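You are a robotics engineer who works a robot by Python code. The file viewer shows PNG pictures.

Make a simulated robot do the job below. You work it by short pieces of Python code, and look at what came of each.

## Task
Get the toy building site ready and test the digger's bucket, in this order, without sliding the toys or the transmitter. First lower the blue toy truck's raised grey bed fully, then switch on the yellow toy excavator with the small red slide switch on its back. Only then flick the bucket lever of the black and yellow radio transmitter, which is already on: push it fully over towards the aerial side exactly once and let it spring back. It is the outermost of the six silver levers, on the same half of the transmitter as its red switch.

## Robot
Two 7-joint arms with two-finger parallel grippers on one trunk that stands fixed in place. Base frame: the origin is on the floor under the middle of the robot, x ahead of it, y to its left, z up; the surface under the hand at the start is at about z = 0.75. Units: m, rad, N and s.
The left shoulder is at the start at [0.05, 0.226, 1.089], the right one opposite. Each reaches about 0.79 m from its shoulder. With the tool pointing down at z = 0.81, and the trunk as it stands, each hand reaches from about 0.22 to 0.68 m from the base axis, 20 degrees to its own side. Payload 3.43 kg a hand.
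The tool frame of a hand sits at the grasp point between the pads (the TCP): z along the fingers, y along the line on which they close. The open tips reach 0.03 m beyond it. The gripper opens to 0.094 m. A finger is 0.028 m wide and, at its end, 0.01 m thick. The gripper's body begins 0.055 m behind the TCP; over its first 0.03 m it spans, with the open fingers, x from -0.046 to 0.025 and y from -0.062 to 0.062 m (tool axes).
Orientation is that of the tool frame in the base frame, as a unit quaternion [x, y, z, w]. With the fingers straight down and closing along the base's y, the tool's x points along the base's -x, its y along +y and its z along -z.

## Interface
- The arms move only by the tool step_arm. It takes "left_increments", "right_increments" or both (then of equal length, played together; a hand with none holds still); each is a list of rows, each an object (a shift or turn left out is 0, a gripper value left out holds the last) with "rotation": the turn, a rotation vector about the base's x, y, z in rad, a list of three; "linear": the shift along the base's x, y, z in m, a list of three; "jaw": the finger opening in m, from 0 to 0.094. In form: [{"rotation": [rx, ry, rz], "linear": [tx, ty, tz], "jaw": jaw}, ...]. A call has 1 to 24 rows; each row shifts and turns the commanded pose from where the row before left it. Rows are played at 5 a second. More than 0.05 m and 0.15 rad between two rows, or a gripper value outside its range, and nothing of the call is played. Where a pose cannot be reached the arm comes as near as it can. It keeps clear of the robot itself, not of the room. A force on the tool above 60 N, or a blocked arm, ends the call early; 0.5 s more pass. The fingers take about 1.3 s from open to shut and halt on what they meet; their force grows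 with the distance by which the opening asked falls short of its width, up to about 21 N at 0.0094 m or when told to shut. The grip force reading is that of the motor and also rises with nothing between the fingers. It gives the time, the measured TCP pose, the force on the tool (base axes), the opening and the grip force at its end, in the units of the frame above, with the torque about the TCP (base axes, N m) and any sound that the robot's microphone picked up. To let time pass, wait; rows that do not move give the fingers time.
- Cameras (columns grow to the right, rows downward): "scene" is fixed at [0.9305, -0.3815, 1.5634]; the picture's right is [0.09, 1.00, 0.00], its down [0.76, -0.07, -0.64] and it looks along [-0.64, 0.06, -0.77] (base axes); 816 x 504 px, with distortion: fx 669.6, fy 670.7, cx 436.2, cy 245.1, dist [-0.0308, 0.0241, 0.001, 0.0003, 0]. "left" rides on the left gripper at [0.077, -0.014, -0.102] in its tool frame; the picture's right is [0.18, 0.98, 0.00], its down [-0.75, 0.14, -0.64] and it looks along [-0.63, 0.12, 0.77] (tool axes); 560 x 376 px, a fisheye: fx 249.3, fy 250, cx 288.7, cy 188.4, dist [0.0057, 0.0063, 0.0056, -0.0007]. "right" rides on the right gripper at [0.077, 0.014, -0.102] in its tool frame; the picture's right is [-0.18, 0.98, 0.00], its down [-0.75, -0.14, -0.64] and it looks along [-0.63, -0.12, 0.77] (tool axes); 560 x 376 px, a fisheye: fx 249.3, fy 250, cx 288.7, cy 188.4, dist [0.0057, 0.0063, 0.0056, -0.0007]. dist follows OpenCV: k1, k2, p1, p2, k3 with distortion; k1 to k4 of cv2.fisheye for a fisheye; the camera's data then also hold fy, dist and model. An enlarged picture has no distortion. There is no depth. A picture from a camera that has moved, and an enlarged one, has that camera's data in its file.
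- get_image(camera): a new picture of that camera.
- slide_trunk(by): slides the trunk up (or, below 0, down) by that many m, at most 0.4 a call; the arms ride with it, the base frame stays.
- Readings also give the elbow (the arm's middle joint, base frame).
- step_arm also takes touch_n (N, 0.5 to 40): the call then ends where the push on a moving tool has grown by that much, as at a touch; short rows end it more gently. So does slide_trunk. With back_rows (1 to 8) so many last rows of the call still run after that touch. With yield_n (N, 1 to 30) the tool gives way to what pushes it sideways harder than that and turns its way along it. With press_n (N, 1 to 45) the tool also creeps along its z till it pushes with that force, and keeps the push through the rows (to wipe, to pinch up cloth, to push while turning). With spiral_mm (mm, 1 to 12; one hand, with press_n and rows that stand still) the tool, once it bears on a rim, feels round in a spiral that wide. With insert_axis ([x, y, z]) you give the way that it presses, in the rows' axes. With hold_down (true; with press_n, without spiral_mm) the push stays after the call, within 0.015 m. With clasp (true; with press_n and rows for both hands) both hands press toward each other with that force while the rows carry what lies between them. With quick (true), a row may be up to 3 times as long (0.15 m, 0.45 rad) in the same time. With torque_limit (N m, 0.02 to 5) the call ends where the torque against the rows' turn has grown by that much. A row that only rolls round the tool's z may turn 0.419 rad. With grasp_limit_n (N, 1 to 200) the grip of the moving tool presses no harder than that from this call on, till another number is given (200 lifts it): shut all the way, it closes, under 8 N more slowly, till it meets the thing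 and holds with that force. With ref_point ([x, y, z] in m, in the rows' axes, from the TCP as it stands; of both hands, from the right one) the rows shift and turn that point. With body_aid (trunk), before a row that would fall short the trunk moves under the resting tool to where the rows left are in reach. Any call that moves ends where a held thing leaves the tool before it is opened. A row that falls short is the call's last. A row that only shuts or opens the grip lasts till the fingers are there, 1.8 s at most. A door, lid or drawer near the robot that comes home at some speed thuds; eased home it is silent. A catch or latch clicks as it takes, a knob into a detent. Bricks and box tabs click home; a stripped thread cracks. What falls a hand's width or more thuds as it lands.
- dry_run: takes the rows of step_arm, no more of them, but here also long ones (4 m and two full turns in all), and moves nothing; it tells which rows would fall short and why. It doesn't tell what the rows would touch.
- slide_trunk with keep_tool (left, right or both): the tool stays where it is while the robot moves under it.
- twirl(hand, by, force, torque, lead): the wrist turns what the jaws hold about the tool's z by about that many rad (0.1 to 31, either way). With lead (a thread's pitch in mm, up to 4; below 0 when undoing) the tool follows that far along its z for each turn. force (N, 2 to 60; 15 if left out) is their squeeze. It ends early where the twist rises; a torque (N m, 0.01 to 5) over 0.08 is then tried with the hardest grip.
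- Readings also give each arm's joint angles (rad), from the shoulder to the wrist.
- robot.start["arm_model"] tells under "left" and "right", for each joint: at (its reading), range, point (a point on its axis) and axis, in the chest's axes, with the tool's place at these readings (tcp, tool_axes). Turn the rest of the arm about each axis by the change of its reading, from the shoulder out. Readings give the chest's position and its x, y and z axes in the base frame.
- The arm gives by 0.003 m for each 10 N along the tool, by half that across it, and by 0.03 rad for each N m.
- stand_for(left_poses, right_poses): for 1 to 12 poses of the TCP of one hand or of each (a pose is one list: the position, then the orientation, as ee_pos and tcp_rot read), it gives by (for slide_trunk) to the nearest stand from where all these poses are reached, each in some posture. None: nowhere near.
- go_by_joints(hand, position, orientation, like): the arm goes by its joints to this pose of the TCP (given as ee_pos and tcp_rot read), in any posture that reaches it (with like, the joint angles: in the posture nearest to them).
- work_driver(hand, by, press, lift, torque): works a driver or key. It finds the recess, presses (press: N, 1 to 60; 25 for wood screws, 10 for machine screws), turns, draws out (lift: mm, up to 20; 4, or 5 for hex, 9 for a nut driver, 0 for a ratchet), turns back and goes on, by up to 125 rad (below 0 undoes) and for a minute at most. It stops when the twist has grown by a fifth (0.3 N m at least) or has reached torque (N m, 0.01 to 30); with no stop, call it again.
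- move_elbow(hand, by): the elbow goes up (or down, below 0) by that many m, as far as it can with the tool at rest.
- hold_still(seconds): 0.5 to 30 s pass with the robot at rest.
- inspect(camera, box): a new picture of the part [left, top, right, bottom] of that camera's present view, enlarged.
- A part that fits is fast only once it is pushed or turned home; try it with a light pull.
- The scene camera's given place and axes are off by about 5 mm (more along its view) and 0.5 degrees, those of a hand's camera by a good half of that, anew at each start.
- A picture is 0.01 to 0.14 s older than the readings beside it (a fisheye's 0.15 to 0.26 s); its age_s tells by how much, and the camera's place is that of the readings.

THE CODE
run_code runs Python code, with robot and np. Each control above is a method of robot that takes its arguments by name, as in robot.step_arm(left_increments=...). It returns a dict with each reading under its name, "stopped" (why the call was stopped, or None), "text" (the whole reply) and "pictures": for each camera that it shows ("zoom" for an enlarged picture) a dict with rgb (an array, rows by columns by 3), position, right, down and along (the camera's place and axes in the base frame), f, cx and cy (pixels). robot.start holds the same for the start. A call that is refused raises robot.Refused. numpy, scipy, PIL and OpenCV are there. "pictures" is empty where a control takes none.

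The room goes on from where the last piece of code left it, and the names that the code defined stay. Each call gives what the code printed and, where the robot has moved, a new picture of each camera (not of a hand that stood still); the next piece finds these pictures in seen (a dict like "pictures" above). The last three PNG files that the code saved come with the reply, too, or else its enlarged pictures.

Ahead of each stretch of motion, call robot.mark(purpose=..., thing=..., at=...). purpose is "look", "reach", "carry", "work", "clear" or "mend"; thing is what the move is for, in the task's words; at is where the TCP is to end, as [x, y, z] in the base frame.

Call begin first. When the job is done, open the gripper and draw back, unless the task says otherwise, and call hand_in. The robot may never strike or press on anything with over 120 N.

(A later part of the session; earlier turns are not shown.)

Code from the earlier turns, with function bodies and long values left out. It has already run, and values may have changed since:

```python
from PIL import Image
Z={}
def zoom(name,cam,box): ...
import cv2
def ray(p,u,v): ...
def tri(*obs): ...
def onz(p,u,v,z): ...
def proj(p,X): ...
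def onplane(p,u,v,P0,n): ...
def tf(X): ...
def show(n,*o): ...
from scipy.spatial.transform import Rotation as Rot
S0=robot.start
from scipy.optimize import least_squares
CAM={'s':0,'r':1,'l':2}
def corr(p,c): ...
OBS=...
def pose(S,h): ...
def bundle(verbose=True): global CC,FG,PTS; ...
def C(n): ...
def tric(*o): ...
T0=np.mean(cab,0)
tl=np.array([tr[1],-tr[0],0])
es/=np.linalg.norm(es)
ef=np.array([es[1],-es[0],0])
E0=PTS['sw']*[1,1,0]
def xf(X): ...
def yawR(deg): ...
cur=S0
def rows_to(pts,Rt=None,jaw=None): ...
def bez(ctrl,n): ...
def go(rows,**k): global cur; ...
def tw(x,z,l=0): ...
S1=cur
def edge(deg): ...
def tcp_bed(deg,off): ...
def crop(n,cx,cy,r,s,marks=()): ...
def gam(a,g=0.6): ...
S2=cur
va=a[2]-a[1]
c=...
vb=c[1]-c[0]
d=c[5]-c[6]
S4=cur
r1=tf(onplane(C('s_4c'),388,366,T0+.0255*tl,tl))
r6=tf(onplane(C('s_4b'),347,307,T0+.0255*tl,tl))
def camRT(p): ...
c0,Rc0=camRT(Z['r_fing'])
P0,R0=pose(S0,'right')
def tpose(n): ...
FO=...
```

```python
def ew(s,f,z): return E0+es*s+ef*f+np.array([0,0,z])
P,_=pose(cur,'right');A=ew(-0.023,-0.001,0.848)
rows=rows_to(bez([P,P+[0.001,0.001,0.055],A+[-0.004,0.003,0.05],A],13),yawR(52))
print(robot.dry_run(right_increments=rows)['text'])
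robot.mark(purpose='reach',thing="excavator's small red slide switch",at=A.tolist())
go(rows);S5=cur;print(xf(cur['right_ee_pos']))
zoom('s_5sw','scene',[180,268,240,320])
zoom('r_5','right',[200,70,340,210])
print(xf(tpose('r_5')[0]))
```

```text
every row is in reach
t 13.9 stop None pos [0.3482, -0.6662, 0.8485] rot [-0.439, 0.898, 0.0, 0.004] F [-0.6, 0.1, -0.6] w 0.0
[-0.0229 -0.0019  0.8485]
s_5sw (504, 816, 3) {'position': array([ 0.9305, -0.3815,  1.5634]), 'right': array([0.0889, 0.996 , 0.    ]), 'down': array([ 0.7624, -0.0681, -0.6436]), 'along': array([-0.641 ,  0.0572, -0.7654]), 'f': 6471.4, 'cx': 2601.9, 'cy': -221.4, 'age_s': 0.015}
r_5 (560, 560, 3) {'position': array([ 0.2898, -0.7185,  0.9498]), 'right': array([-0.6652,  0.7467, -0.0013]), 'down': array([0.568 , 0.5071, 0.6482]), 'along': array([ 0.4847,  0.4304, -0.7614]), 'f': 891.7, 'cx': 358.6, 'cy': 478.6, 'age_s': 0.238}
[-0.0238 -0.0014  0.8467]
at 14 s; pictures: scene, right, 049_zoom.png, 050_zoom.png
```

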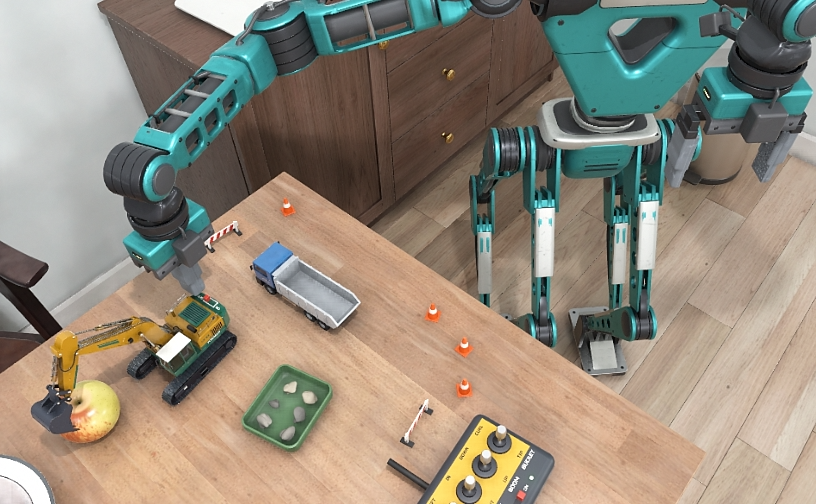

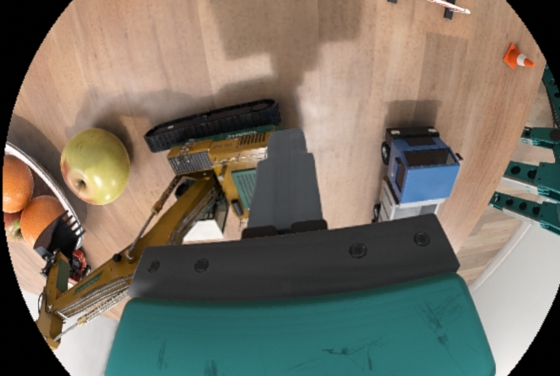

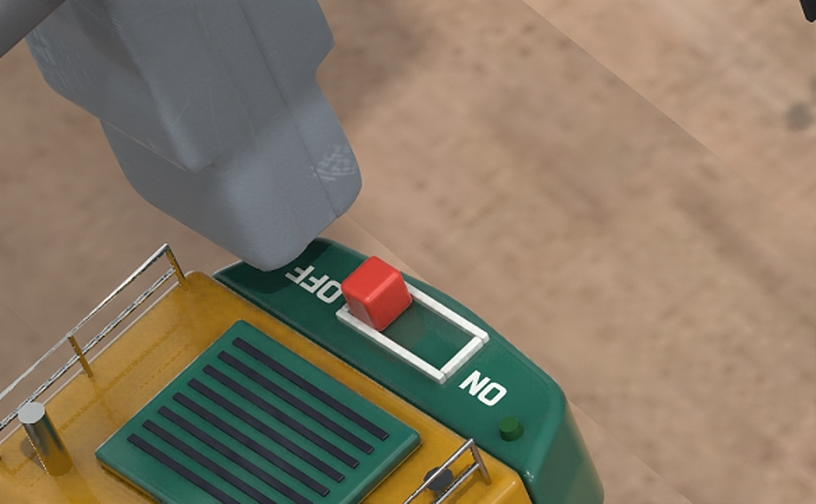

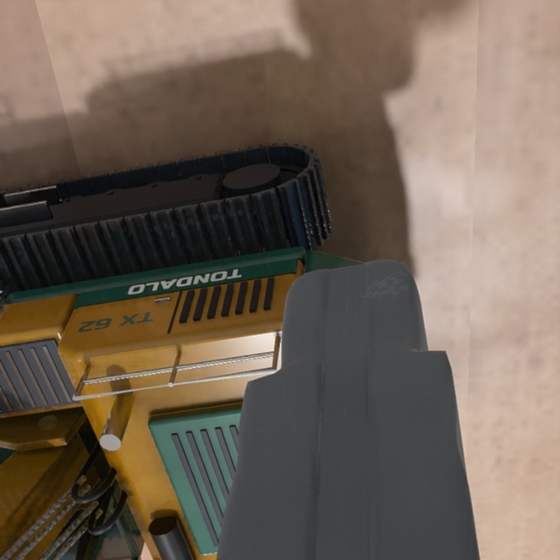

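```python
OBS['exh']=[('s_5sw',31,412),('r_5',110,442),('r_exc',190,340)]
OBS['rail1']=[('s_5sw',166,245),('r_5',274,370)]
OBS['rail2']=[('s_5sw',71,336),('r_5',171,384)]
OBS['rail1b']=[('s_5sw',186,289),('r_5',279,333)]
OBS['g3']=[('s_5sw',96,453),('r_5',149,422),('r_1sw',65,272),('r_2sw',9,308),('r_exc',225,317)]
def grp(n):
    import re
    m=re.match(r'[rs]_(\d+)',n);return int(m.group(1)) if m else 0
FO2=FO+[('s_5sw',322,233,tpose('r_5'),-1,0,0),('r_5',348,265,tpose('r_5'),1,0,0)]
def bundle2():
    global CC,PTS,FG,GE
    names=list(OBS);G=sorted({grp(n) for o in OBS.values() for n,_,_ in o if n[0]=='r'});ng=len(G);o0=21+6*ng
    x0=np.concatenate([np.zeros(o0)]+[tri(*OBS[n])[0] for n in names])
    def res(x):
        r=[];cs=x[:18].reshape(3,6);fg=x[18:21];ge=dict(zip(G,x[21:o0].reshape(ng,6)));cache={}
        def P(n):
            if n not in cache: cache[n]=corr2(n,cs,ge)
            return cache[n]
        def ob(n,u,v,X,sig):
            p=P(n);d=np.linalg.norm(X-p['position'])
            return (proj(p,X)-[u,v])/p['f']*d/sig
        for i,nm in enumerate(names):
            for n,u,v in OBS[nm]: r+=list(ob(n,u,v,x[o0+3*i:o0+3+3*i],0.0005))
        for n,u,v,(Pp,R),sx,sy,ho in FO2:
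            X=Pp+R.apply([sx*(.014+fg[0]),sy*(ho+fg[1]),.03+fg[2]])
            if n[0]=='r' or (n[0]=='s' and n!='s_lh'): X=gapply(grp(n),ge,X)
            r+=list(ob(n,u,v,X,(0.0015 if n=='s_lh' else 0.0005) if n[0]=='s' else 0.0003))
        r+=list(cs[0]/[.007,.007,.007,.004,.004,.007])+list(cs[1]/[.005,.005,.005,.003,.003,.004])+list(cs[2]/[.005,.005,.005,.003,.003,.004])+list(fg/0.0007)
        for g in G:r+=list(ge[g]/[.003,.003,.003,.0012,.0012,.0012])
        return np.array(r)
    s=least_squares(res,x0,loss='soft_l1',x_scale=0.001,max_nfev=25)
    CC=s.x[:18].reshape(3,6);FG=s.x[18:21];GE=dict(zip(G,s.x[21:o0].reshape(ng,6)));PTS={n:s.x[o0+3*i:o0+3+3*i] for i,n in enumerate(names)}
    print('cost',s.cost,'max',np.abs(s.fun).max(),np.abs(s.fun).argmax(),len(s.fun));print(CC.round(4),FG.round(4))
    for g in G:print(g,GE[g].round(4))
GP={0:P0,1:tpose('r_1')[0],2:tpose('r_2')[0],4:tpose('r_4')[0],5:tpose('r_5')[0]}
def gapply(g,ge,X): return GP[g]+Rot.from_rotvec(ge[g][:3]).apply(X-GP[g])+ge[g][3:]
def corr2(n,cs,ge):
    q=corr(Z[n],cs[CAM[n[0]]])
    if n[0]=='r' and grp(n) in ge:
        g=grp(n);D=Rot.from_rotvec(ge[g][:3]);q['position']=gapply(g,ge,q['position'])
        for k in ('right','down','along'):q[k]=D.apply(q[k])
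    return q
def C(n): return corr2(n,CC,GE)
np.set_printoptions(suppress=True)
bundle2()
for k in ('sw','led','g1','g2','g3','fr1','fr2','on','rail1','rail1b'):print(k,xf(PTS[k]))
Pp,R=tpose('r_5')
print('tip',[xf(gapply(5,GE,Pp+R.apply([x,0,.03]))) for x in (-.014,.014)])
print('tip4',gapply(4,GE,tpose('r_4')[0]+[0,0,-.03]),PTS['lipn4r'],'tip2',gapply(2,GE,tpose('r_2')[0]+[0,0,-.03]),PTS['lipn2'])
for k in ('lv1','lv2','lv3','yc'):print(k,PTS[k].round(4))
```

```text
cost 28.93303707838086 max 3.14440094920747 2 273
[[ 0.0006 -0.0006 -0.0011  0.0011 -0.0021 -0.0014]
 [ 0.0034  0.0007 -0.0015 -0.0012 -0.0034  0.0018]
 [ 0.0016 -0.0007  0.0033 -0.0013  0.0011  0.0021]] [-0.0002  0.0007 -0.0001]
0 [ 0.0018 -0.0006  0.0003  0.0017 -0.0005 -0.0002]
1 [-0.0013  0.0002 -0.0001 -0.001   0.0006  0.    ]
2 [ 0.0003 -0.0001  0.0008  0.0006  0.0012  0.0002]
4 [ 0.     -0.0001 -0.0007 -0.0011 -0.0008  0.0006]
5 [-0.0001 -0.0001 -0.0002  0.001  -0.0007 -0.0001]
sw [0.0006 0.0017 0.8148]
led [0.0313 0.0063 0.8086]
g1 [-0.011   0.0152  0.8124]
g2 [0.0244 0.0154 0.8124]
g3 [-0.0111  0.0425  0.8129]
fr1 [0.0172 0.0057 0.8086]
fr2 [ 0.0173 -0.0033  0.8081]
on [0.0231 0.0037 0.808 ]
rail1 [-0.0233  0.015   0.8211]
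rail1b [-0.0237  0.0149  0.81  ]
tip [array([-0.0095, -0.0002,  0.8167]), array([-0.0375, -0.    ,  0.8165])]
tip4 [ 0.31776914 -0.53803289  0.80829443] [ 0.33229503 -0.5573061   0.80667297] tip2 [ 0.32070445 -0.53678042  0.82335503] [ 0.33224747 -0.55761972  0.82142166]
lv1 [ 0.5934 -0.273   0.8171]
lv2 [ 0.6211 -0.2947  0.8161]
lv3 [ 0.6492 -0.3171  0.8158]
yc [ 0.5603 -0.2895  0.7808]
at 14 s; pictures: none, as the robot has not moved
```

```python
def erow(ds,df,dz): return {'linear':(es*ds+ef*df+np.array([0,0,dz])).tolist()}
robot.mark(purpose='work',thing="excavator's small red slide switch",at=ew(-0.0036,-0.001,0.8425).tolist())
rows=[erow(0.0005,0.0004,-0.002),erow(0.001,0.0003,-0.002),erow(0.0015,0.0003,-0.0014),erow(0.002,0,-0.0005)]+[erow(0.0017,0,0)]*4
go(rows,touch_n=5);print(xf(cur['right_ee_pos']),cur['text'].split('\n')[-2:])
zoom('s_6sw','scene',[180,268,240,320])
zoom('s_6e','scene',[120,280,250,410])
```

```text
t 15.8 stop None pos [0.3555, -0.6613, 0.842] rot [-0.44, 0.898, 0.001, 0.002] F [-0.3, -0.7, 0.3] w 0.0
[-0.0145  0.0008  0.842 ] ['chest position: [0.0, 0.0002, 1.0872]', 'chest axes: [[1.0, 0.0, 0.0], [0.0, 1.0, 0.0], [0.0, 0.0, 1.0]]']
s_6sw (504, 816, 3) {'position': array([ 0.9305, -0.3815,  1.5634]), 'right': array([0.0889, 0.996 , 0.    ]), 'down': array([ 0.7624, -0.0681, -0.6436]), 'along': array([-0.641 ,  0.0572, -0.7654]), 'f': 6471.4, 'cx': 2601.9, 'cy': -221.4, 'age_s': 0.013}
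s_6e (504, 816, 3) {'position': array([ 0.9305, -0.3815,  1.5634]), 'right': array([0.0889, 0.996 , 0.    ]), 'down': array([ 0.7624, -0.0681, -0.6436]), 'along': array([-0.641 ,  0.0572, -0.7654]), 'f': 2582.6, 'cx': 1381.8, 'cy': -134.8, 'age_s': 0.013}
at 16 s; pictures: scene, right, 053_zoom.png, 054_zoom.png
```

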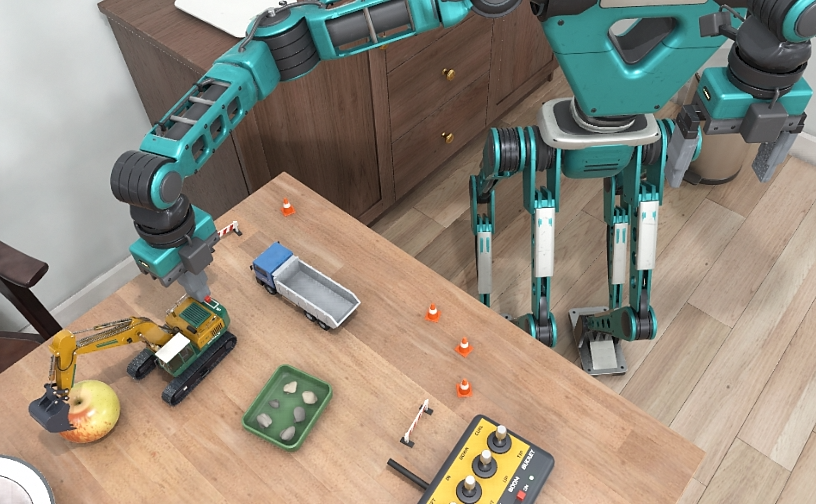

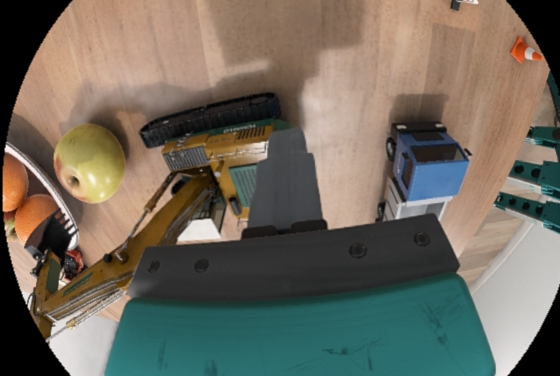

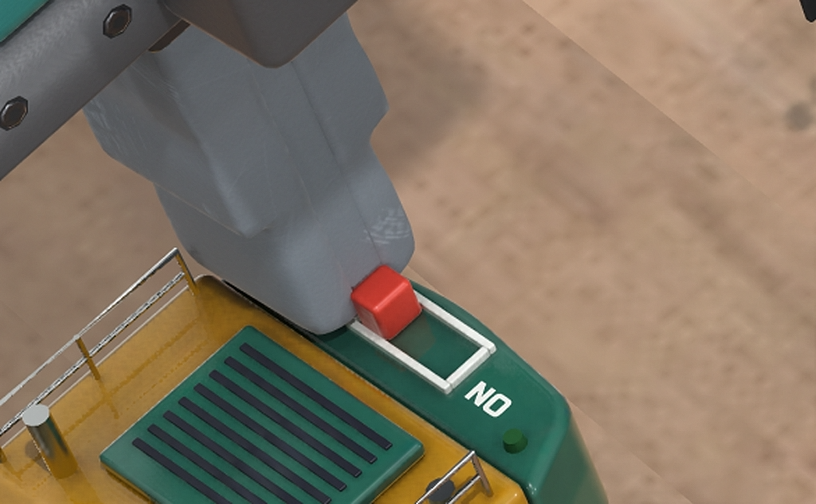

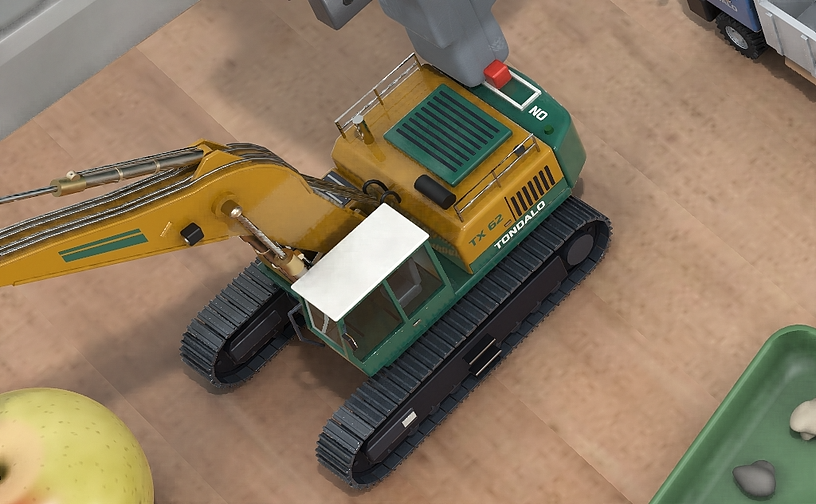

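```python
h=robot.hold_still(seconds=1.0);print(h['right_wrist_force'],h['right_moment'],h['right_ee_pos'],np.array(h['right_wrist_force'])@es);cur=h
zoom('s_7e','scene',[120,280,250,410]);zoom('s_7sw','scene',[180,268,240,320])
def track(a,b,pts,w=41):
    g=lambda n:cv2.cvtColor(np.ascontiguousarray(Z[n]['rgb']),cv2.COLOR_RGB2GRAY)
    p=np.array(pts,np.float32).reshape(-1,1,2);q,st,e=cv2.calcOpticalFlowPyrLK(g(a),g(b),p,None,winSize=(w,w),maxLevel=2)
    return (q-p).reshape(-1,2).round(2)
pp=[(410,417),(215,365),(580,247),(485,355),(536,109),(197,234),(70,185),(360,260)]
print(track('s_exc','s_6e',pp,25).tolist());print(track('s_exc','s_7e',pp,25).tolist())
print(track('s_5sw','s_7sw',[(378,297),(465,360),(484,388)],31))
dd=np.abs(Z['s_exc']['rgb'].astype(int)-Z['s_7e']['rgb']).clip(0,80)*3
Image.fromarray(dd.astype(np.uint8)).save('d.png');Image.fromarray(Z['s_7sw']['rgb']).save('e.png')
```

```text
[0.4, 0.3, 0.8] [0.0, -0.02, -0.01] [0.3555, -0.6613, 0.842] 0.4828380491349913
s_7e (504, 816, 3) {'position': array([ 0.9305, -0.3815,  1.5634]), 'right': array([0.0889, 0.996 , 0.    ]), 'down': array([ 0.7624, -0.0681, -0.6436]), 'along': array([-0.641 ,  0.0572, -0.7654]), 'f': 2582.6, 'cx': 1381.8, 'cy': -134.8, 'age_s': 0.013}
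s_7sw (504, 816, 3) {'position': array([ 0.9305, -0.3815,  1.5634]), 'right': array([0.0889, 0.996 , 0.    ]), 'down': array([ 0.7624, -0.0681, -0.6436]), 'along': array([-0.641 ,  0.0572, -0.7654]), 'f': 6471.4, 'cx': 2601.9, 'cy': -221.4, 'age_s': 0.013}
[[-1.2999999523162842, 1.5800000429153442], [-0.9399999976158142, 1.25], [0.3499999940395355, 0.8600000143051147], [7.320000171661377, -6.650000095367432], [2.0299999713897705, 4.409999847412109], [-4.239999771118164, 0.029999999329447746], [-4.869999885559082, -1.350000023841858], [374.1499938964844, -347.67999267578125]]
[[-1.2899999618530273, 1.5700000524520874], [-0.9399999976158142, 1.25], [0.3499999940395355, 0.8600000143051147], [7.289999961853027, -6.619999885559082], [2.0899999141693115, 4.420000076293945], [-4.309999942779541, 0.11999999731779099], [-4.900000095367432, -1.2799999713897705], [310.010009765625, -286.2200012207031]]
[[-25.1   -9.64]
 [  5.74  10.82]
 [  5.17  11.15]]
at 17 s; pictures: scene, d.png, e.png
```

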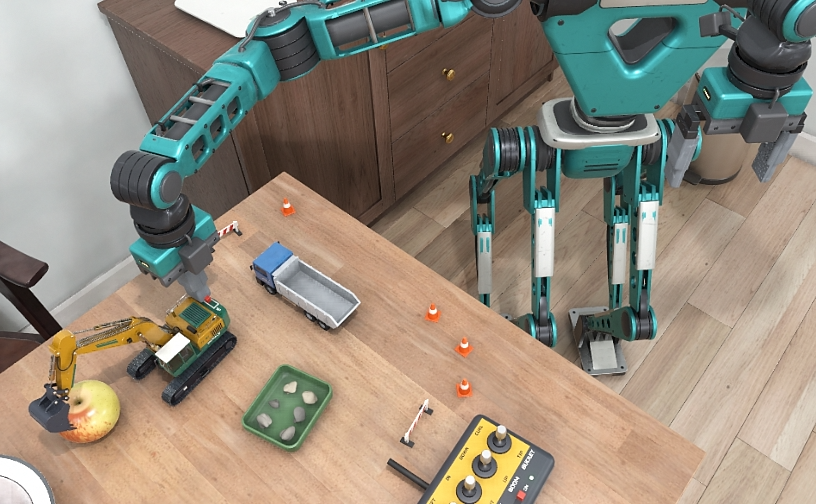

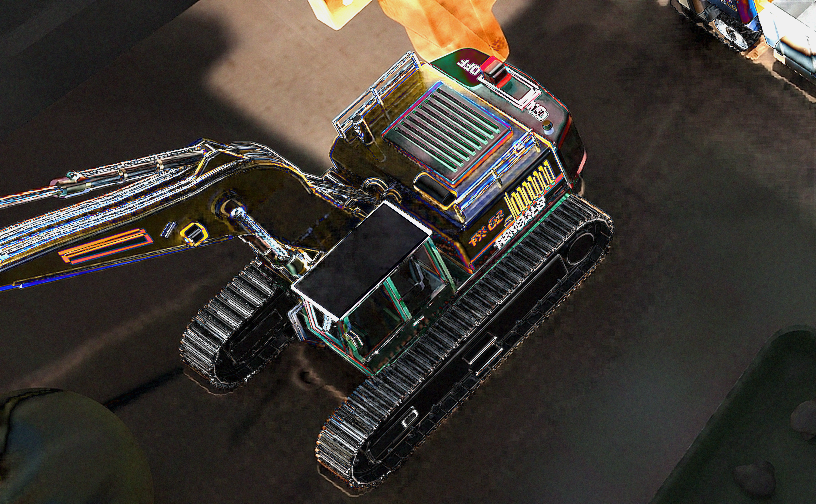

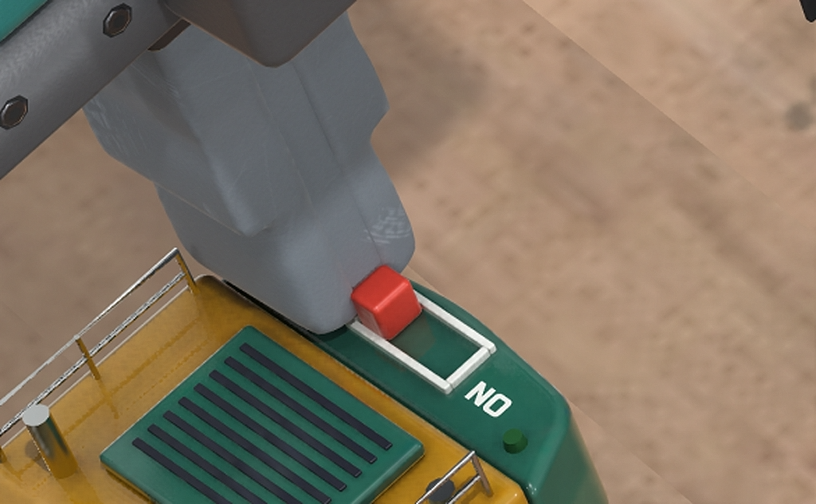

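```python
print(h['text'])
zoom('r_7','right',[200,70,340,210])
print(xf(tpose('r_7')[0]),xf(tpose('r_5')[0]))
zoom('s_7k','scene',[195,285,225,312])
```

```text
t: 16.8
left_ee_pos: [0.41, -0.0143, 1.0646]
left_tcp_rot: [0.0, 1.0, -0.001, 0.0]
left_wrist_force: [0.0, -0.5, 0.9]
left_mean force: [0.11, -0.16, -0.07]
left_moment: [-0.01, -0.01, -0.01]
left_gripper_width: 0.0941
left_finger_force: 0.1
left_joint angles: [1.819, 0.173, -1.33, 1.506, -1.335, 1.862, -1.744]
left_elbow: [0.3404, 0.2606, 1.1661]
right_ee_pos: [0.3555, -0.6613, 0.842]
right_tcp_rot: [-0.44, 0.898, 0.001, 0.004]
right_wrist_force: [0.4, 0.3, 0.8]
right_mean force: [-0.27, -0.2, -0.29]
right_moment: [0.0, -0.02, -0.01]
right_gripper_width: 0.0
right_finger_force: 16.5
right_joint angles: [0.407, 1.36, -0.29, 1.073, 1.346, -1.583, -1.337]
right_elbow: [0.0943, -0.5209, 1.0314]
trunk travel left (down, up): [-0.116, 0.151]
chest position: [0.0, 0.0002, 1.0872]
chest axes: [[1.0, 0.0, 0.0], [0.0, 1.0, 0.0], [0.0, 0.0, 1.0]]
r_7 (560, 560, 3) {'position': array([ 0.2986, -0.7126,  0.9434]), 'right': array([-0.6641,  0.7476, -0.0003]), 'down': array([0.5699, 0.5066, 0.6469]), 'along': array([ 0.4838,  0.4295, -0.7625]), 'f': 891.7, 'cx': 358.6, 'cy': 478.6, 'age_s': 0.236}
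[-0.0139  0.0019  0.8402] [-0.0238 -0.0014  0.8467]
s_7k (504, 816, 3) {'position': array([ 0.9305, -0.3815,  1.5634]), 'right': array([0.0889, 0.996 , 0.    ]), 'down': array([ 0.7624, -0.0681, -0.6436]), 'along': array([-0.641 ,  0.0572, -0.7654]), 'f': 9879.1, 'cx': 3756.7, 'cy': -536.9, 'age_s': 0.013}
at 17 s; pictures: 060_zoom.png, 061_zoom.png
```

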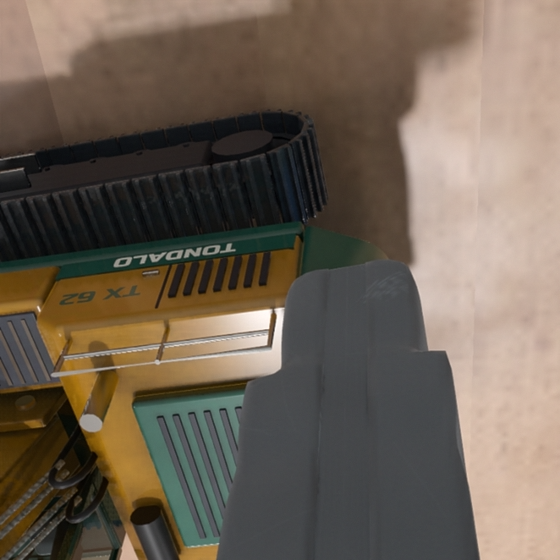

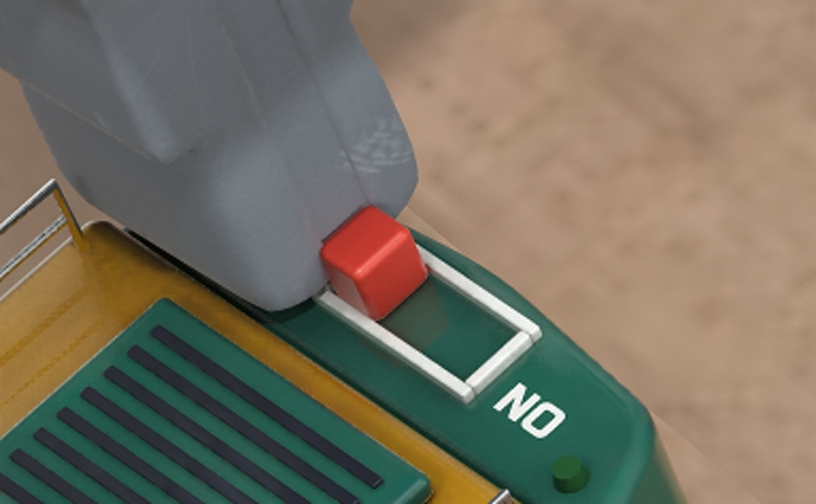

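```python
rows=[erow(0,-0.002,0.0005),erow(0.0003,-0.0017,0.0004),erow(0.0013,0,0),erow(0.0014,0,0)]
go(rows,touch_n=5);print(xf(cur['right_ee_pos']),cur['text'].split('\n')[-2:])
zoom('r_8','right',[200,70,340,210]);print(xf(tpose('r_8')[0]))
zoom('s_8k','scene',[195,285,225,312])
zoom('s_8e','scene',[120,280,250,410])
pp=[(410,417),(215,365),(580,247),(536,109),(197,234)]
print(track('s_exc','s_8e',pp,25))
```

```text
t 18.0 stop None pos [0.3556, -0.6549, 0.844] rot [-0.44, 0.898, 0.0, 0.003] F [-1.1, -0.4, 0.0] w 0.0
[-0.0094 -0.0031  0.844 ] ['chest position: [-0.0001, 0.0002, 1.0872]', 'chest axes: [[1.0, 0.0, 0.0001], [0.0, 1.0, 0.0], [-0.0001, 0.0, 1.0]]']
r_8 (560, 560, 3) {'position': array([ 0.2956, -0.7068,  0.9444]), 'right': array([-0.6632,  0.7485, -0.0001]), 'down': array([0.5707, 0.5058, 0.6468]), 'along': array([ 0.4842,  0.429 , -0.7626]), 'f': 891.7, 'cx': 358.6, 'cy': 478.6, 'age_s': 0.235}
[-0.0112 -0.004   0.8412]
s_8k (504, 816, 3) {'position': array([ 0.9305, -0.3815,  1.5634]), 'right': array([0.0889, 0.996 , 0.    ]), 'down': array([ 0.7624, -0.0681, -0.6436]), 'along': array([-0.641 ,  0.0572, -0.7654]), 'f': 9879.1, 'cx': 3756.7, 'cy': -536.9, 'age_s': 0.045}
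s_8e (504, 816, 3) {'position': array([ 0.9305, -0.3815,  1.5634]), 'right': array([0.0889, 0.996 , 0.    ]), 'down': array([ 0.7624, -0.0681, -0.6436]), 'along': array([-0.641 ,  0.0572, -0.7654]), 'f': 2582.6, 'cx': 1381.8, 'cy': -134.8, 'age_s': 0.045}
[[-1.21  1.56]
 [-0.87  0.95]
 [ 0.55  0.85]
 [ 6.33  9.78]
 [-9.84 -2.56]]
at 18 s; pictures: scene, right, 063_zoom.png, 064_zoom.png, 065_zoom.png
```

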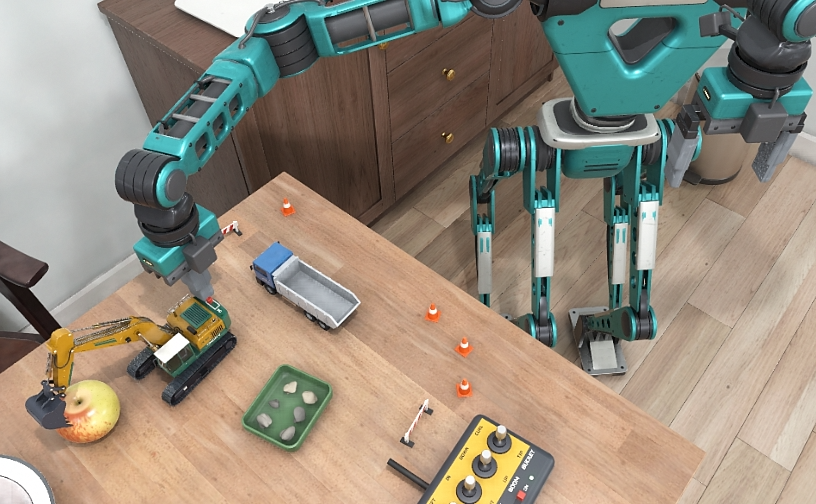

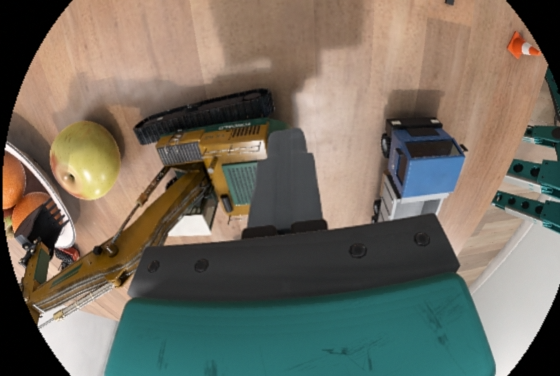

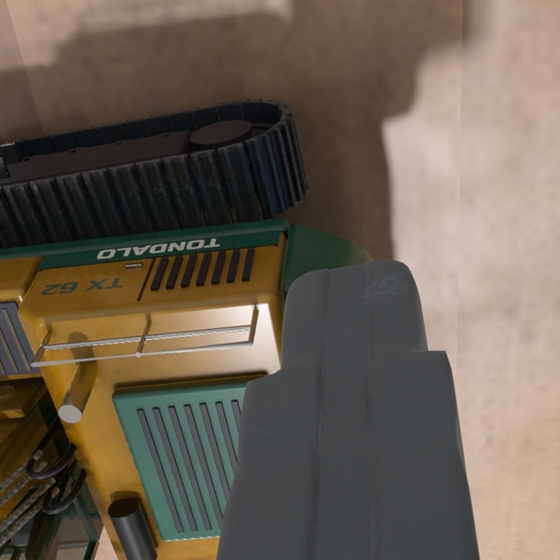

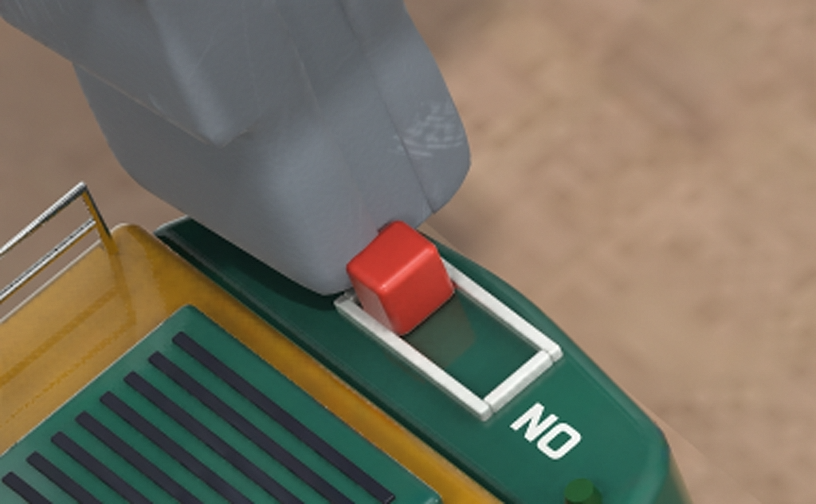

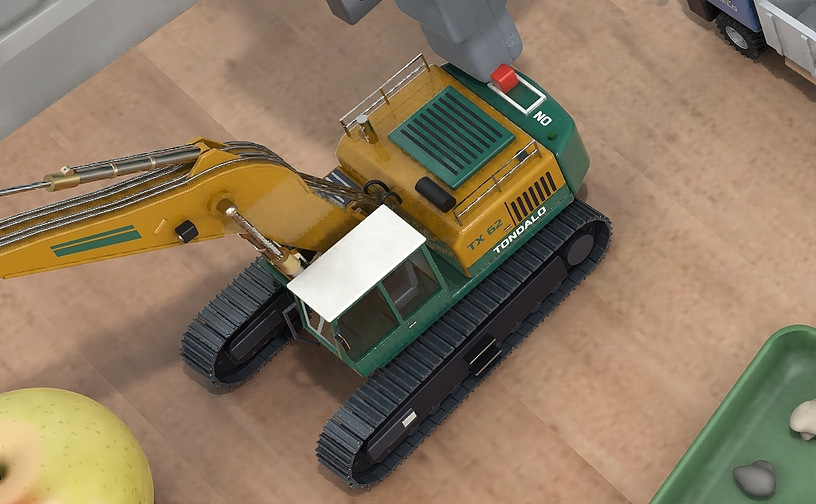

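```python
h=robot.hold_still(seconds=4.0);cur=h;print(h['right_mean force'],h['left_mean force'],np.array(h['right_mean force'])@es,xf(h['right_ee_pos']))
zoom('s_9e','scene',[120,280,250,410]);print(track('s_8e','s_9e',[(410,417),(215,365),(580,247),(542,119),(187,232)],25))
zoom('s_9w','scene',[195,285,250,345])
```

```text
[-0.24, -0.12, 0.14] [0.03, -0.02, 0.08] -0.24247052591052065 [-0.0094 -0.003   0.844 ]
s_9e (504, 816, 3) {'position': array([ 0.9305, -0.3815,  1.5634]), 'right': array([0.0889, 0.996 , 0.    ]), 'down': array([ 0.7624, -0.0681, -0.6436]), 'along': array([-0.641 ,  0.0572, -0.7654]), 'f': 2582.6, 'cx': 1381.8, 'cy': -134.8, 'age_s': 0.042}
[[-0.01 -0.01]
 [ 0.01  0.02]
 [ 0.03 -0.06]
 [ 0.24  0.35]
 [-0.53  0.25]]
s_9w (504, 816, 3) {'position': array([ 0.9305, -0.3815,  1.5634]), 'right': array([0.0889, 0.996 , 0.    ]), 'down': array([ 0.7624, -0.0681, -0.6436]), 'along': array([-0.641 ,  0.0572, -0.7654]), 'f': 5598.7, 'cx': 2200.9, 'cy': -333.2, 'age_s': 0.042}
at 22 s; pictures: scene, 068_zoom.png, 069_zoom.png
```

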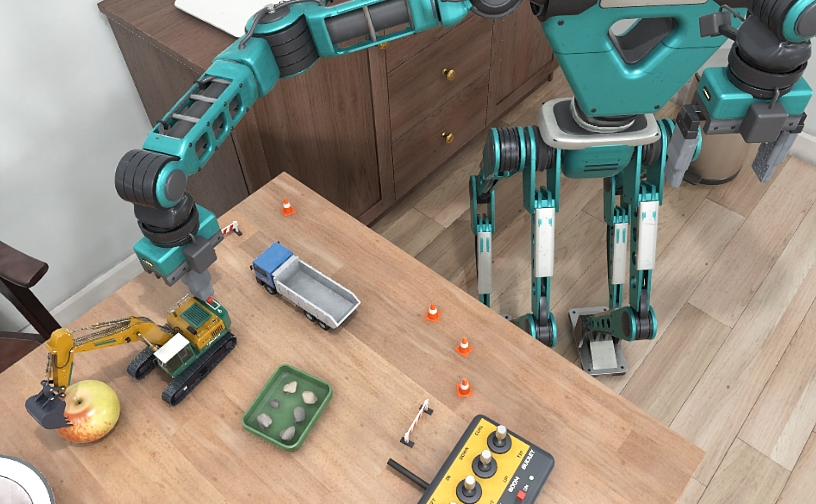

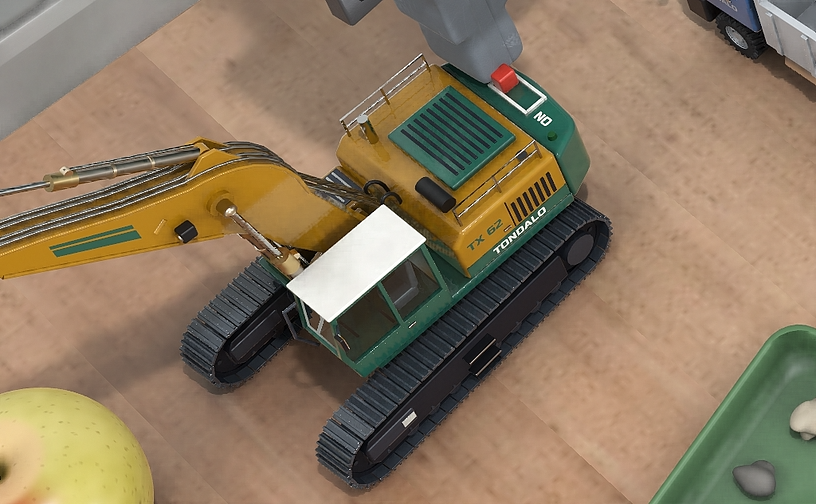

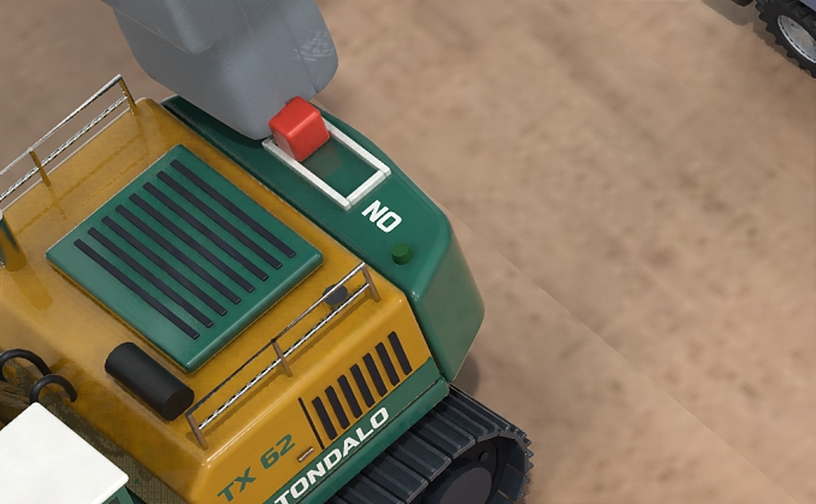

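```python
for nm,o in [('front top ON',[('s_sw',582,472),('r_1sw',432,532),('r_2sw',427,524)]),('rear top ON',[('s_sw',627,350),('r_1sw',467,490),('r_2sw',463,487)]),('front top OFF',[('s_sw',133,187),('r_1sw',183,102),('r_2sw',137,141)]),('low outer',[('s_exc',584,150),('r_1sw',521,470)]),('low outer b',[('s_exc',584,150),('r_exc',443,245)])]:
    x,e=tric(*o);print(nm,xf(x),e)
print('outline top',[xf(onz(C('s_sw'),u,v,0.8075)) for u,v in [(133,187),(270,128),(430,192),(520,255),(622,340),(580,470)]])
for u,v in [(570,183),(584,150),(565,110),(552,145),(548,160),(465,245)]: print((u,v),[xf(onplane(C('s_exc'),u,v,ew(s,0,0),es)) for s in (.036,.040)])
def grid(n,z,sr=(-0.04,0.06),fr=(-0.025,0.03),sc=8000):
    p=C(n);W=int((sr[1]-sr[0])*sc);Hh=int((fr[1]-fr[0])*sc)
    src=np.float32([proj(p,ew(s,f,z)) for s,f in [(sr[0],fr[0]),(sr[1],fr[0]),(sr[1],fr[1]),(sr[0],fr[1])]])
    o=cv2.warpPerspective(np.ascontiguousarray(p['rgb']),cv2.getPerspectiveTransform(src,np.float32([[0,0],[W,0],[W,Hh],[0,Hh]])),(W,Hh))
    for s in np.arange(-.04,.061,.01):
        for f in np.arange(-.02,.031,.01): cv2.circle(o,(int((s-sr[0])*sc),int((f-fr[0])*sc)),4 if abs(s)+abs(f)<1e-6 else 2,(0,255,255),-1)
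    return o
Image.fromarray(np.vstack([np.hstack([grid('s_exc',.808),grid('r_1sw',.808)]),np.hstack([grid('r_exc',.808),grid('s_9e',.808)])])).save('g.png')
```

```text
front top ON [0.0386 0.0105 0.8061] [0.0002, 0.0002, 0.0]
rear top ON [ 0.0331 -0.0021  0.8078] [0.0001, 0.0003, 0.0002]
front top OFF [-0.0252  0.0101  0.8061] [0.0001, 0.0001, 0.0001]
low outer [ 0.0331 -0.002   0.7832] [0.0001, 0.0001]
low outer b [0.0405 0.0014 0.7925] [0.0011, 0.0011]
outline top [array([-0.024 ,  0.0106,  0.8075]), array([-0.0178, -0.0024,  0.8075]), array([ 0.002 , -0.0055,  0.8075]), array([ 0.0154, -0.0048,  0.8075]), array([ 0.0316, -0.0029,  0.8075]), array([0.0393, 0.0108, 0.8075])]
(570, 183) [array([0.036 , 0.0097, 0.779 ]), array([0.04  , 0.0118, 0.7849])]
(584, 150) [array([ 0.036 , -0.0003,  0.7877]), array([0.04  , 0.0019, 0.7936])]
(565, 110) [array([0.036 , 0.0005, 0.8138]), array([0.04  , 0.0027, 0.8196])]
(552, 145) [array([0.036 , 0.0102, 0.804 ]), array([0.04  , 0.0123, 0.8098])]
(548, 160) [array([0.036 , 0.0139, 0.7991]), array([0.04  , 0.0159, 0.8049])]
(465, 245) [array([0.0359, 0.0544, 0.7974]), array([0.04  , 0.0561, 0.8032])]
at 22 s; pictures: g.png
```

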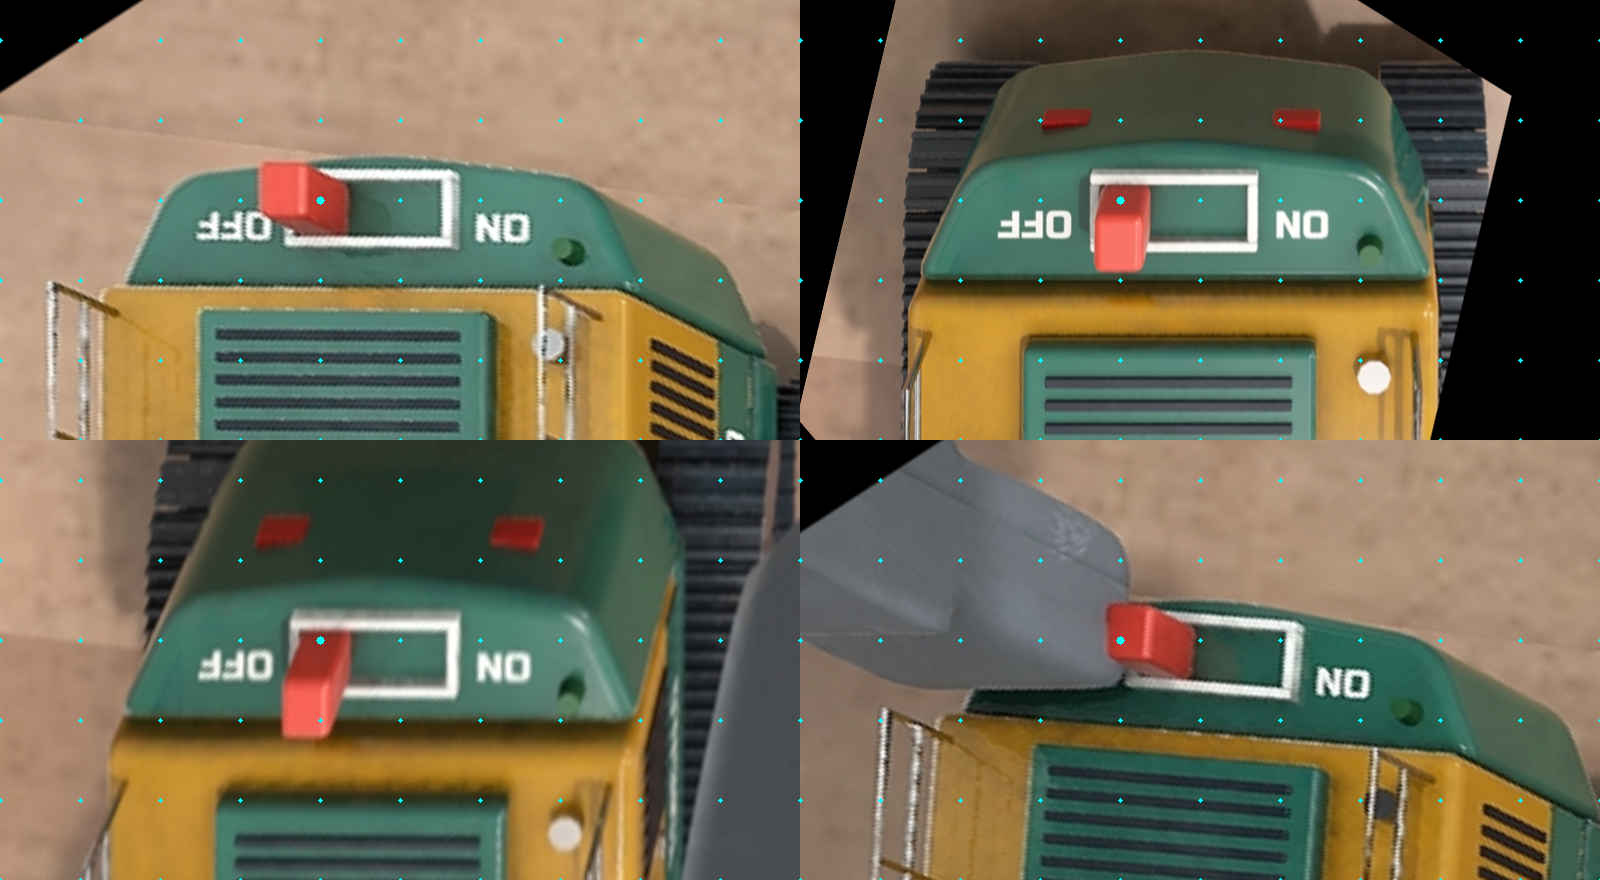

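```python
th=np.radians(17);ya=np.radians(47.5);u_=np.array([np.cos(ya),np.sin(ya),0]);ez=np.array([0,0,1.])
ty=np.cos(th)*u_-np.sin(th)*ez;tz=-np.sin(th)*u_-np.cos(th)*ez;tx=np.cross(ty,tz)
Rp=Rot.from_matrix(np.array([tx,ty,tz]).T)
A=ew(0.0235,-0.0065,0.8045+0.011+0.002)-0.03*tz
P,R=pose(cur,'right');rv=(Rp*R.inv()).as_rotvec();print(np.linalg.norm(rv),xf(A))
wr=np.array([0,0,0.02,0.07,0.12]+[0.145]*9+[0.10,0.05,0.02,0]);wr/=wr.sum()
n=len(wr);cr=np.cumsum(wr)
zz=np.array([.848,.857,.866,.872,.876,.878,.879,.879,.879,.878,.877,.875,.872,.868,.862,.855,.850,A[2]])
pts=[np.r_[(P+(A-P)*c)[:2],z] for c,z in zip(cr,zz)]
pts[0]-=es*0.002;pts[1]-=es*0.002;pts[2]-=es*0.001
prev=P;rows=[]
for i in range(n):
    rows.append({'linear':(pts[i]-prev).tolist(),'rotation':(rv*wr[i]).tolist(),'jaw':0.0 if i<6 else 0.056});prev=pts[i]
print(max(np.linalg.norm(r['rotation']) for r in rows))
t=robot.dry_run(right_increments=rows)['text'];print(t)
if t.startswith('every row'):
    robot.mark(purpose='reach',thing="excavator's small red slide switch",at=A.tolist())
    go(rows);print(xf(cur['right_ee_pos']))
    zoom('r_10','right',[200,60,370,230]);print(xf(tpose('r_10')[0]))
    zoom('s_10sw','scene',[180,268,260,335])
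```

```text
1.6740644267710405 [ 0.0322 -0.0058  0.8462]
0.14405895660641002
every row is in reach
t 25.9 stop None pos [0.3779, -0.621, 0.8431] rot [0.361, 0.921, -0.136, -0.055] F [-0.1, -1.1, -0.6] w 0.0563
[ 0.031  -0.0064  0.8431]
r_10 (560, 560, 3) {'position': array([ 0.354 , -0.5388,  0.938 ]), 'right': array([ 0.7735,  0.5647, -0.2877]), 'down': array([ 0.5904, -0.4772,  0.6508]), 'along': array([ 0.2303, -0.6733, -0.7026]), 'f': 717.8, 'cx': 293.0, 'cy': 428.6, 'age_s': 0.23}
[ 0.0308 -0.0051  0.8426]
s_10sw (504, 816, 3) {'position': array([ 0.9305, -0.3815,  1.5634]), 'right': array([0.0889, 0.996 , 0.    ]), 'down': array([ 0.7624, -0.0681, -0.6436]), 'along': array([-0.641 ,  0.0572, -0.7654]), 'f': 5022.2, 'cx': 2035.1, 'cy': -171.8, 'age_s': 0.039}
at 26 s; pictures: scene, right, 073_zoom.png, 074_zoom.png
```

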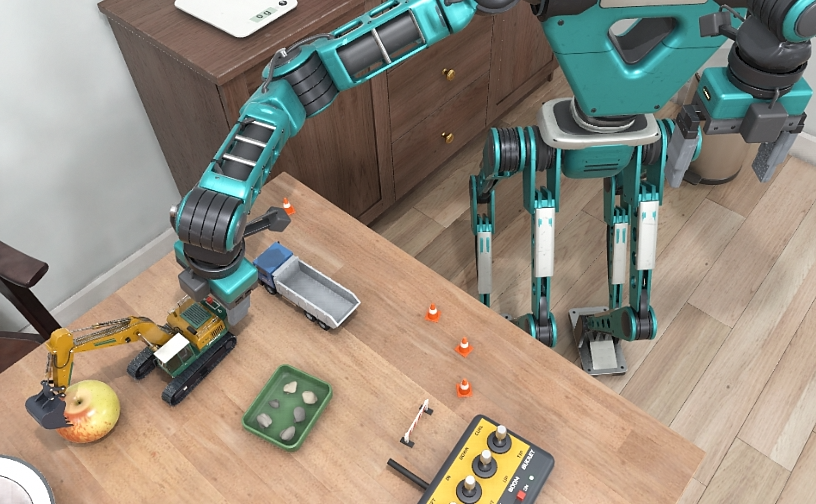

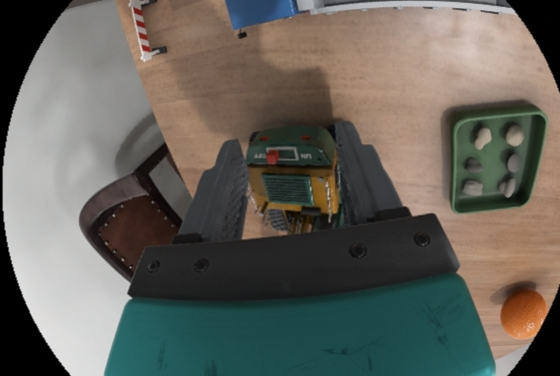

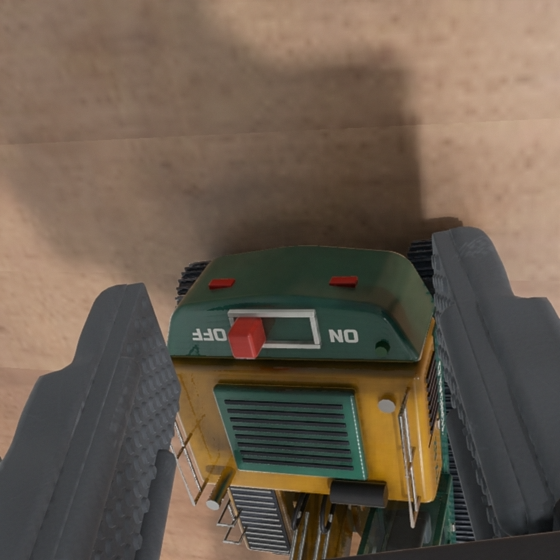

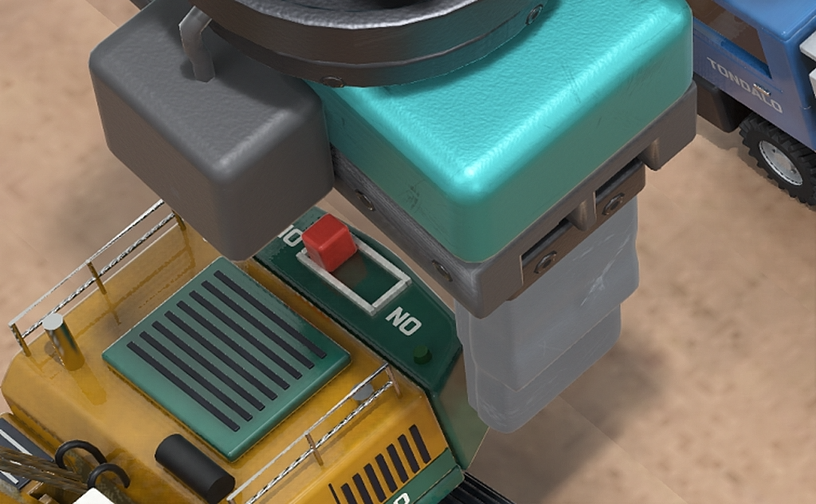

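```python
for nm,a,b in [('knob',(324,232),(244,345)),('led',(421,353),(382,349)),('fr1',(373,316),(320,348)),('fr2',(411,283),(316,310)),('g1',(222,256),(214,384)),('g2',(351,356),(353,391)),('cap',(365,393),(386,406)),('exh',(52,321),(212,505))]:
    x,e=tric(('s_10sw',*a),('r_10',*b));print(nm,xf(x),e, PTS.get(nm,PTS['sw'])[2].round(4))
def tips(n,w):
    Pp,R=tpose(n)
    for nm,y in (('OFF',-w/2),('ON',w/2)):
        X=[Pp+R.apply([x,y,.03]) for x in (-.014,.014)]
        print(nm,[xf(x) for x in X],[proj(C(n),x).round(0) for x in X])
tips('r_10',cur['right_gripper_width'])
Pp,R=tpose('r_10');print([proj(C('s_10sw'),Pp+R.apply([x,.028+.008,.029])).round(0) for x in (-.013,.013)])
print('flank',xf(onz(C('r_10'),421,361,.8061)),xf(onz(C('r_10'),387,312,.8075)))
```

```text
knob [0.0063 0.0009 0.813 ] [0.0009, 0.0009] 0.8148
led [0.0357 0.0081 0.8068] [0.0007, 0.0007] 0.8086
fr1 [0.0216 0.0069 0.8063] [0.0003, 0.0003] 0.8086
fr2 [ 0.0225 -0.0024  0.8058] [0.0008, 0.0008] 0.8081
g1 [-0.0078  0.0138  0.8096] [0.0011, 0.0011] 0.8124
g2 [0.028  0.0168 0.8102] [0.0007, 0.0007] 0.8124
cap [0.0352 0.0212 0.8102] [0.0002, 0.0002] 0.812
exh [-0.0146  0.0445  0.8211] [0.0008, 0.0008] 0.824
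OFF [array([-0.0059,  0.0057,  0.822 ]), array([-0.0035, -0.0222,  0.8222])] [array([185., 390.]), array([147., 280.])]
ON [array([0.0477, 0.0102, 0.8056]), array([ 0.0501, -0.0177,  0.8058])] [array([436., 353.]), array([428., 233.])]
[array([501., 419.]), array([611., 325.])]
flank [0.0443 0.0119 0.8061] [ 0.0394 -0.002   0.8075]
at 26 s; pictures: none, as the robot has not moved
```

```python
P,_=pose(cur,'right')
robot.mark(purpose='reach',thing="excavator's small red slide switch",at=(P+es*0.0025-ez*0.011).tolist())
rows=[erow(0.001,0,-0.003),erow(0.001,0,-0.0035),dict(erow(0.0005,0,-0.003),jaw=0.052),dict(erow(0,0,-0.0015),jaw=0.0485)]
go(rows,touch_n=3,grasp_limit_n=5);print(xf(cur['right_ee_pos']))
zoom('r_11','right',[230,100,350,220]);tips('r_11',cur['right_gripper_width'])
zoom('s_11sw','scene',[180,268,260,335])
```

```text
t 26.9 stop None pos [0.381, -0.6184, 0.8338] rot [0.36, 0.921, -0.135, -0.057] F [-0.4, -1.1, 0.4] w 0.0505
[ 0.035  -0.0056  0.8338]
r_11 (560, 560, 3) {'position': array([ 0.3543, -0.5335,  0.9282]), 'right': array([ 0.7721,  0.5668, -0.2874]), 'down': array([ 0.5916, -0.4758,  0.6508]), 'along': array([ 0.2322, -0.6725, -0.7027]), 'f': 1093.5, 'cx': 273.4, 'cy': 414.7, 'age_s': 0.246}
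OFF [array([0.0014, 0.0031, 0.8113]), array([ 0.0038, -0.0248,  0.8115])] [array([128., 353.]), array([ 72., 185.])]
ON [array([0.0496, 0.007 , 0.7966]), array([ 0.0519, -0.0209,  0.7968])] [array([471., 302.]), array([456., 120.])]
s_11sw (504, 816, 3) {'position': array([ 0.9305, -0.3815,  1.5634]), 'right': array([0.0889, 0.996 , 0.    ]), 'down': array([ 0.7624, -0.0681, -0.6436]), 'along': array([-0.641 ,  0.0572, -0.7654]), 'f': 5022.2, 'cx': 2035.1, 'cy': -171.8, 'age_s': 0.022}
at 27 s; pictures: scene, right, 077_zoom.png, 078_zoom.png
```

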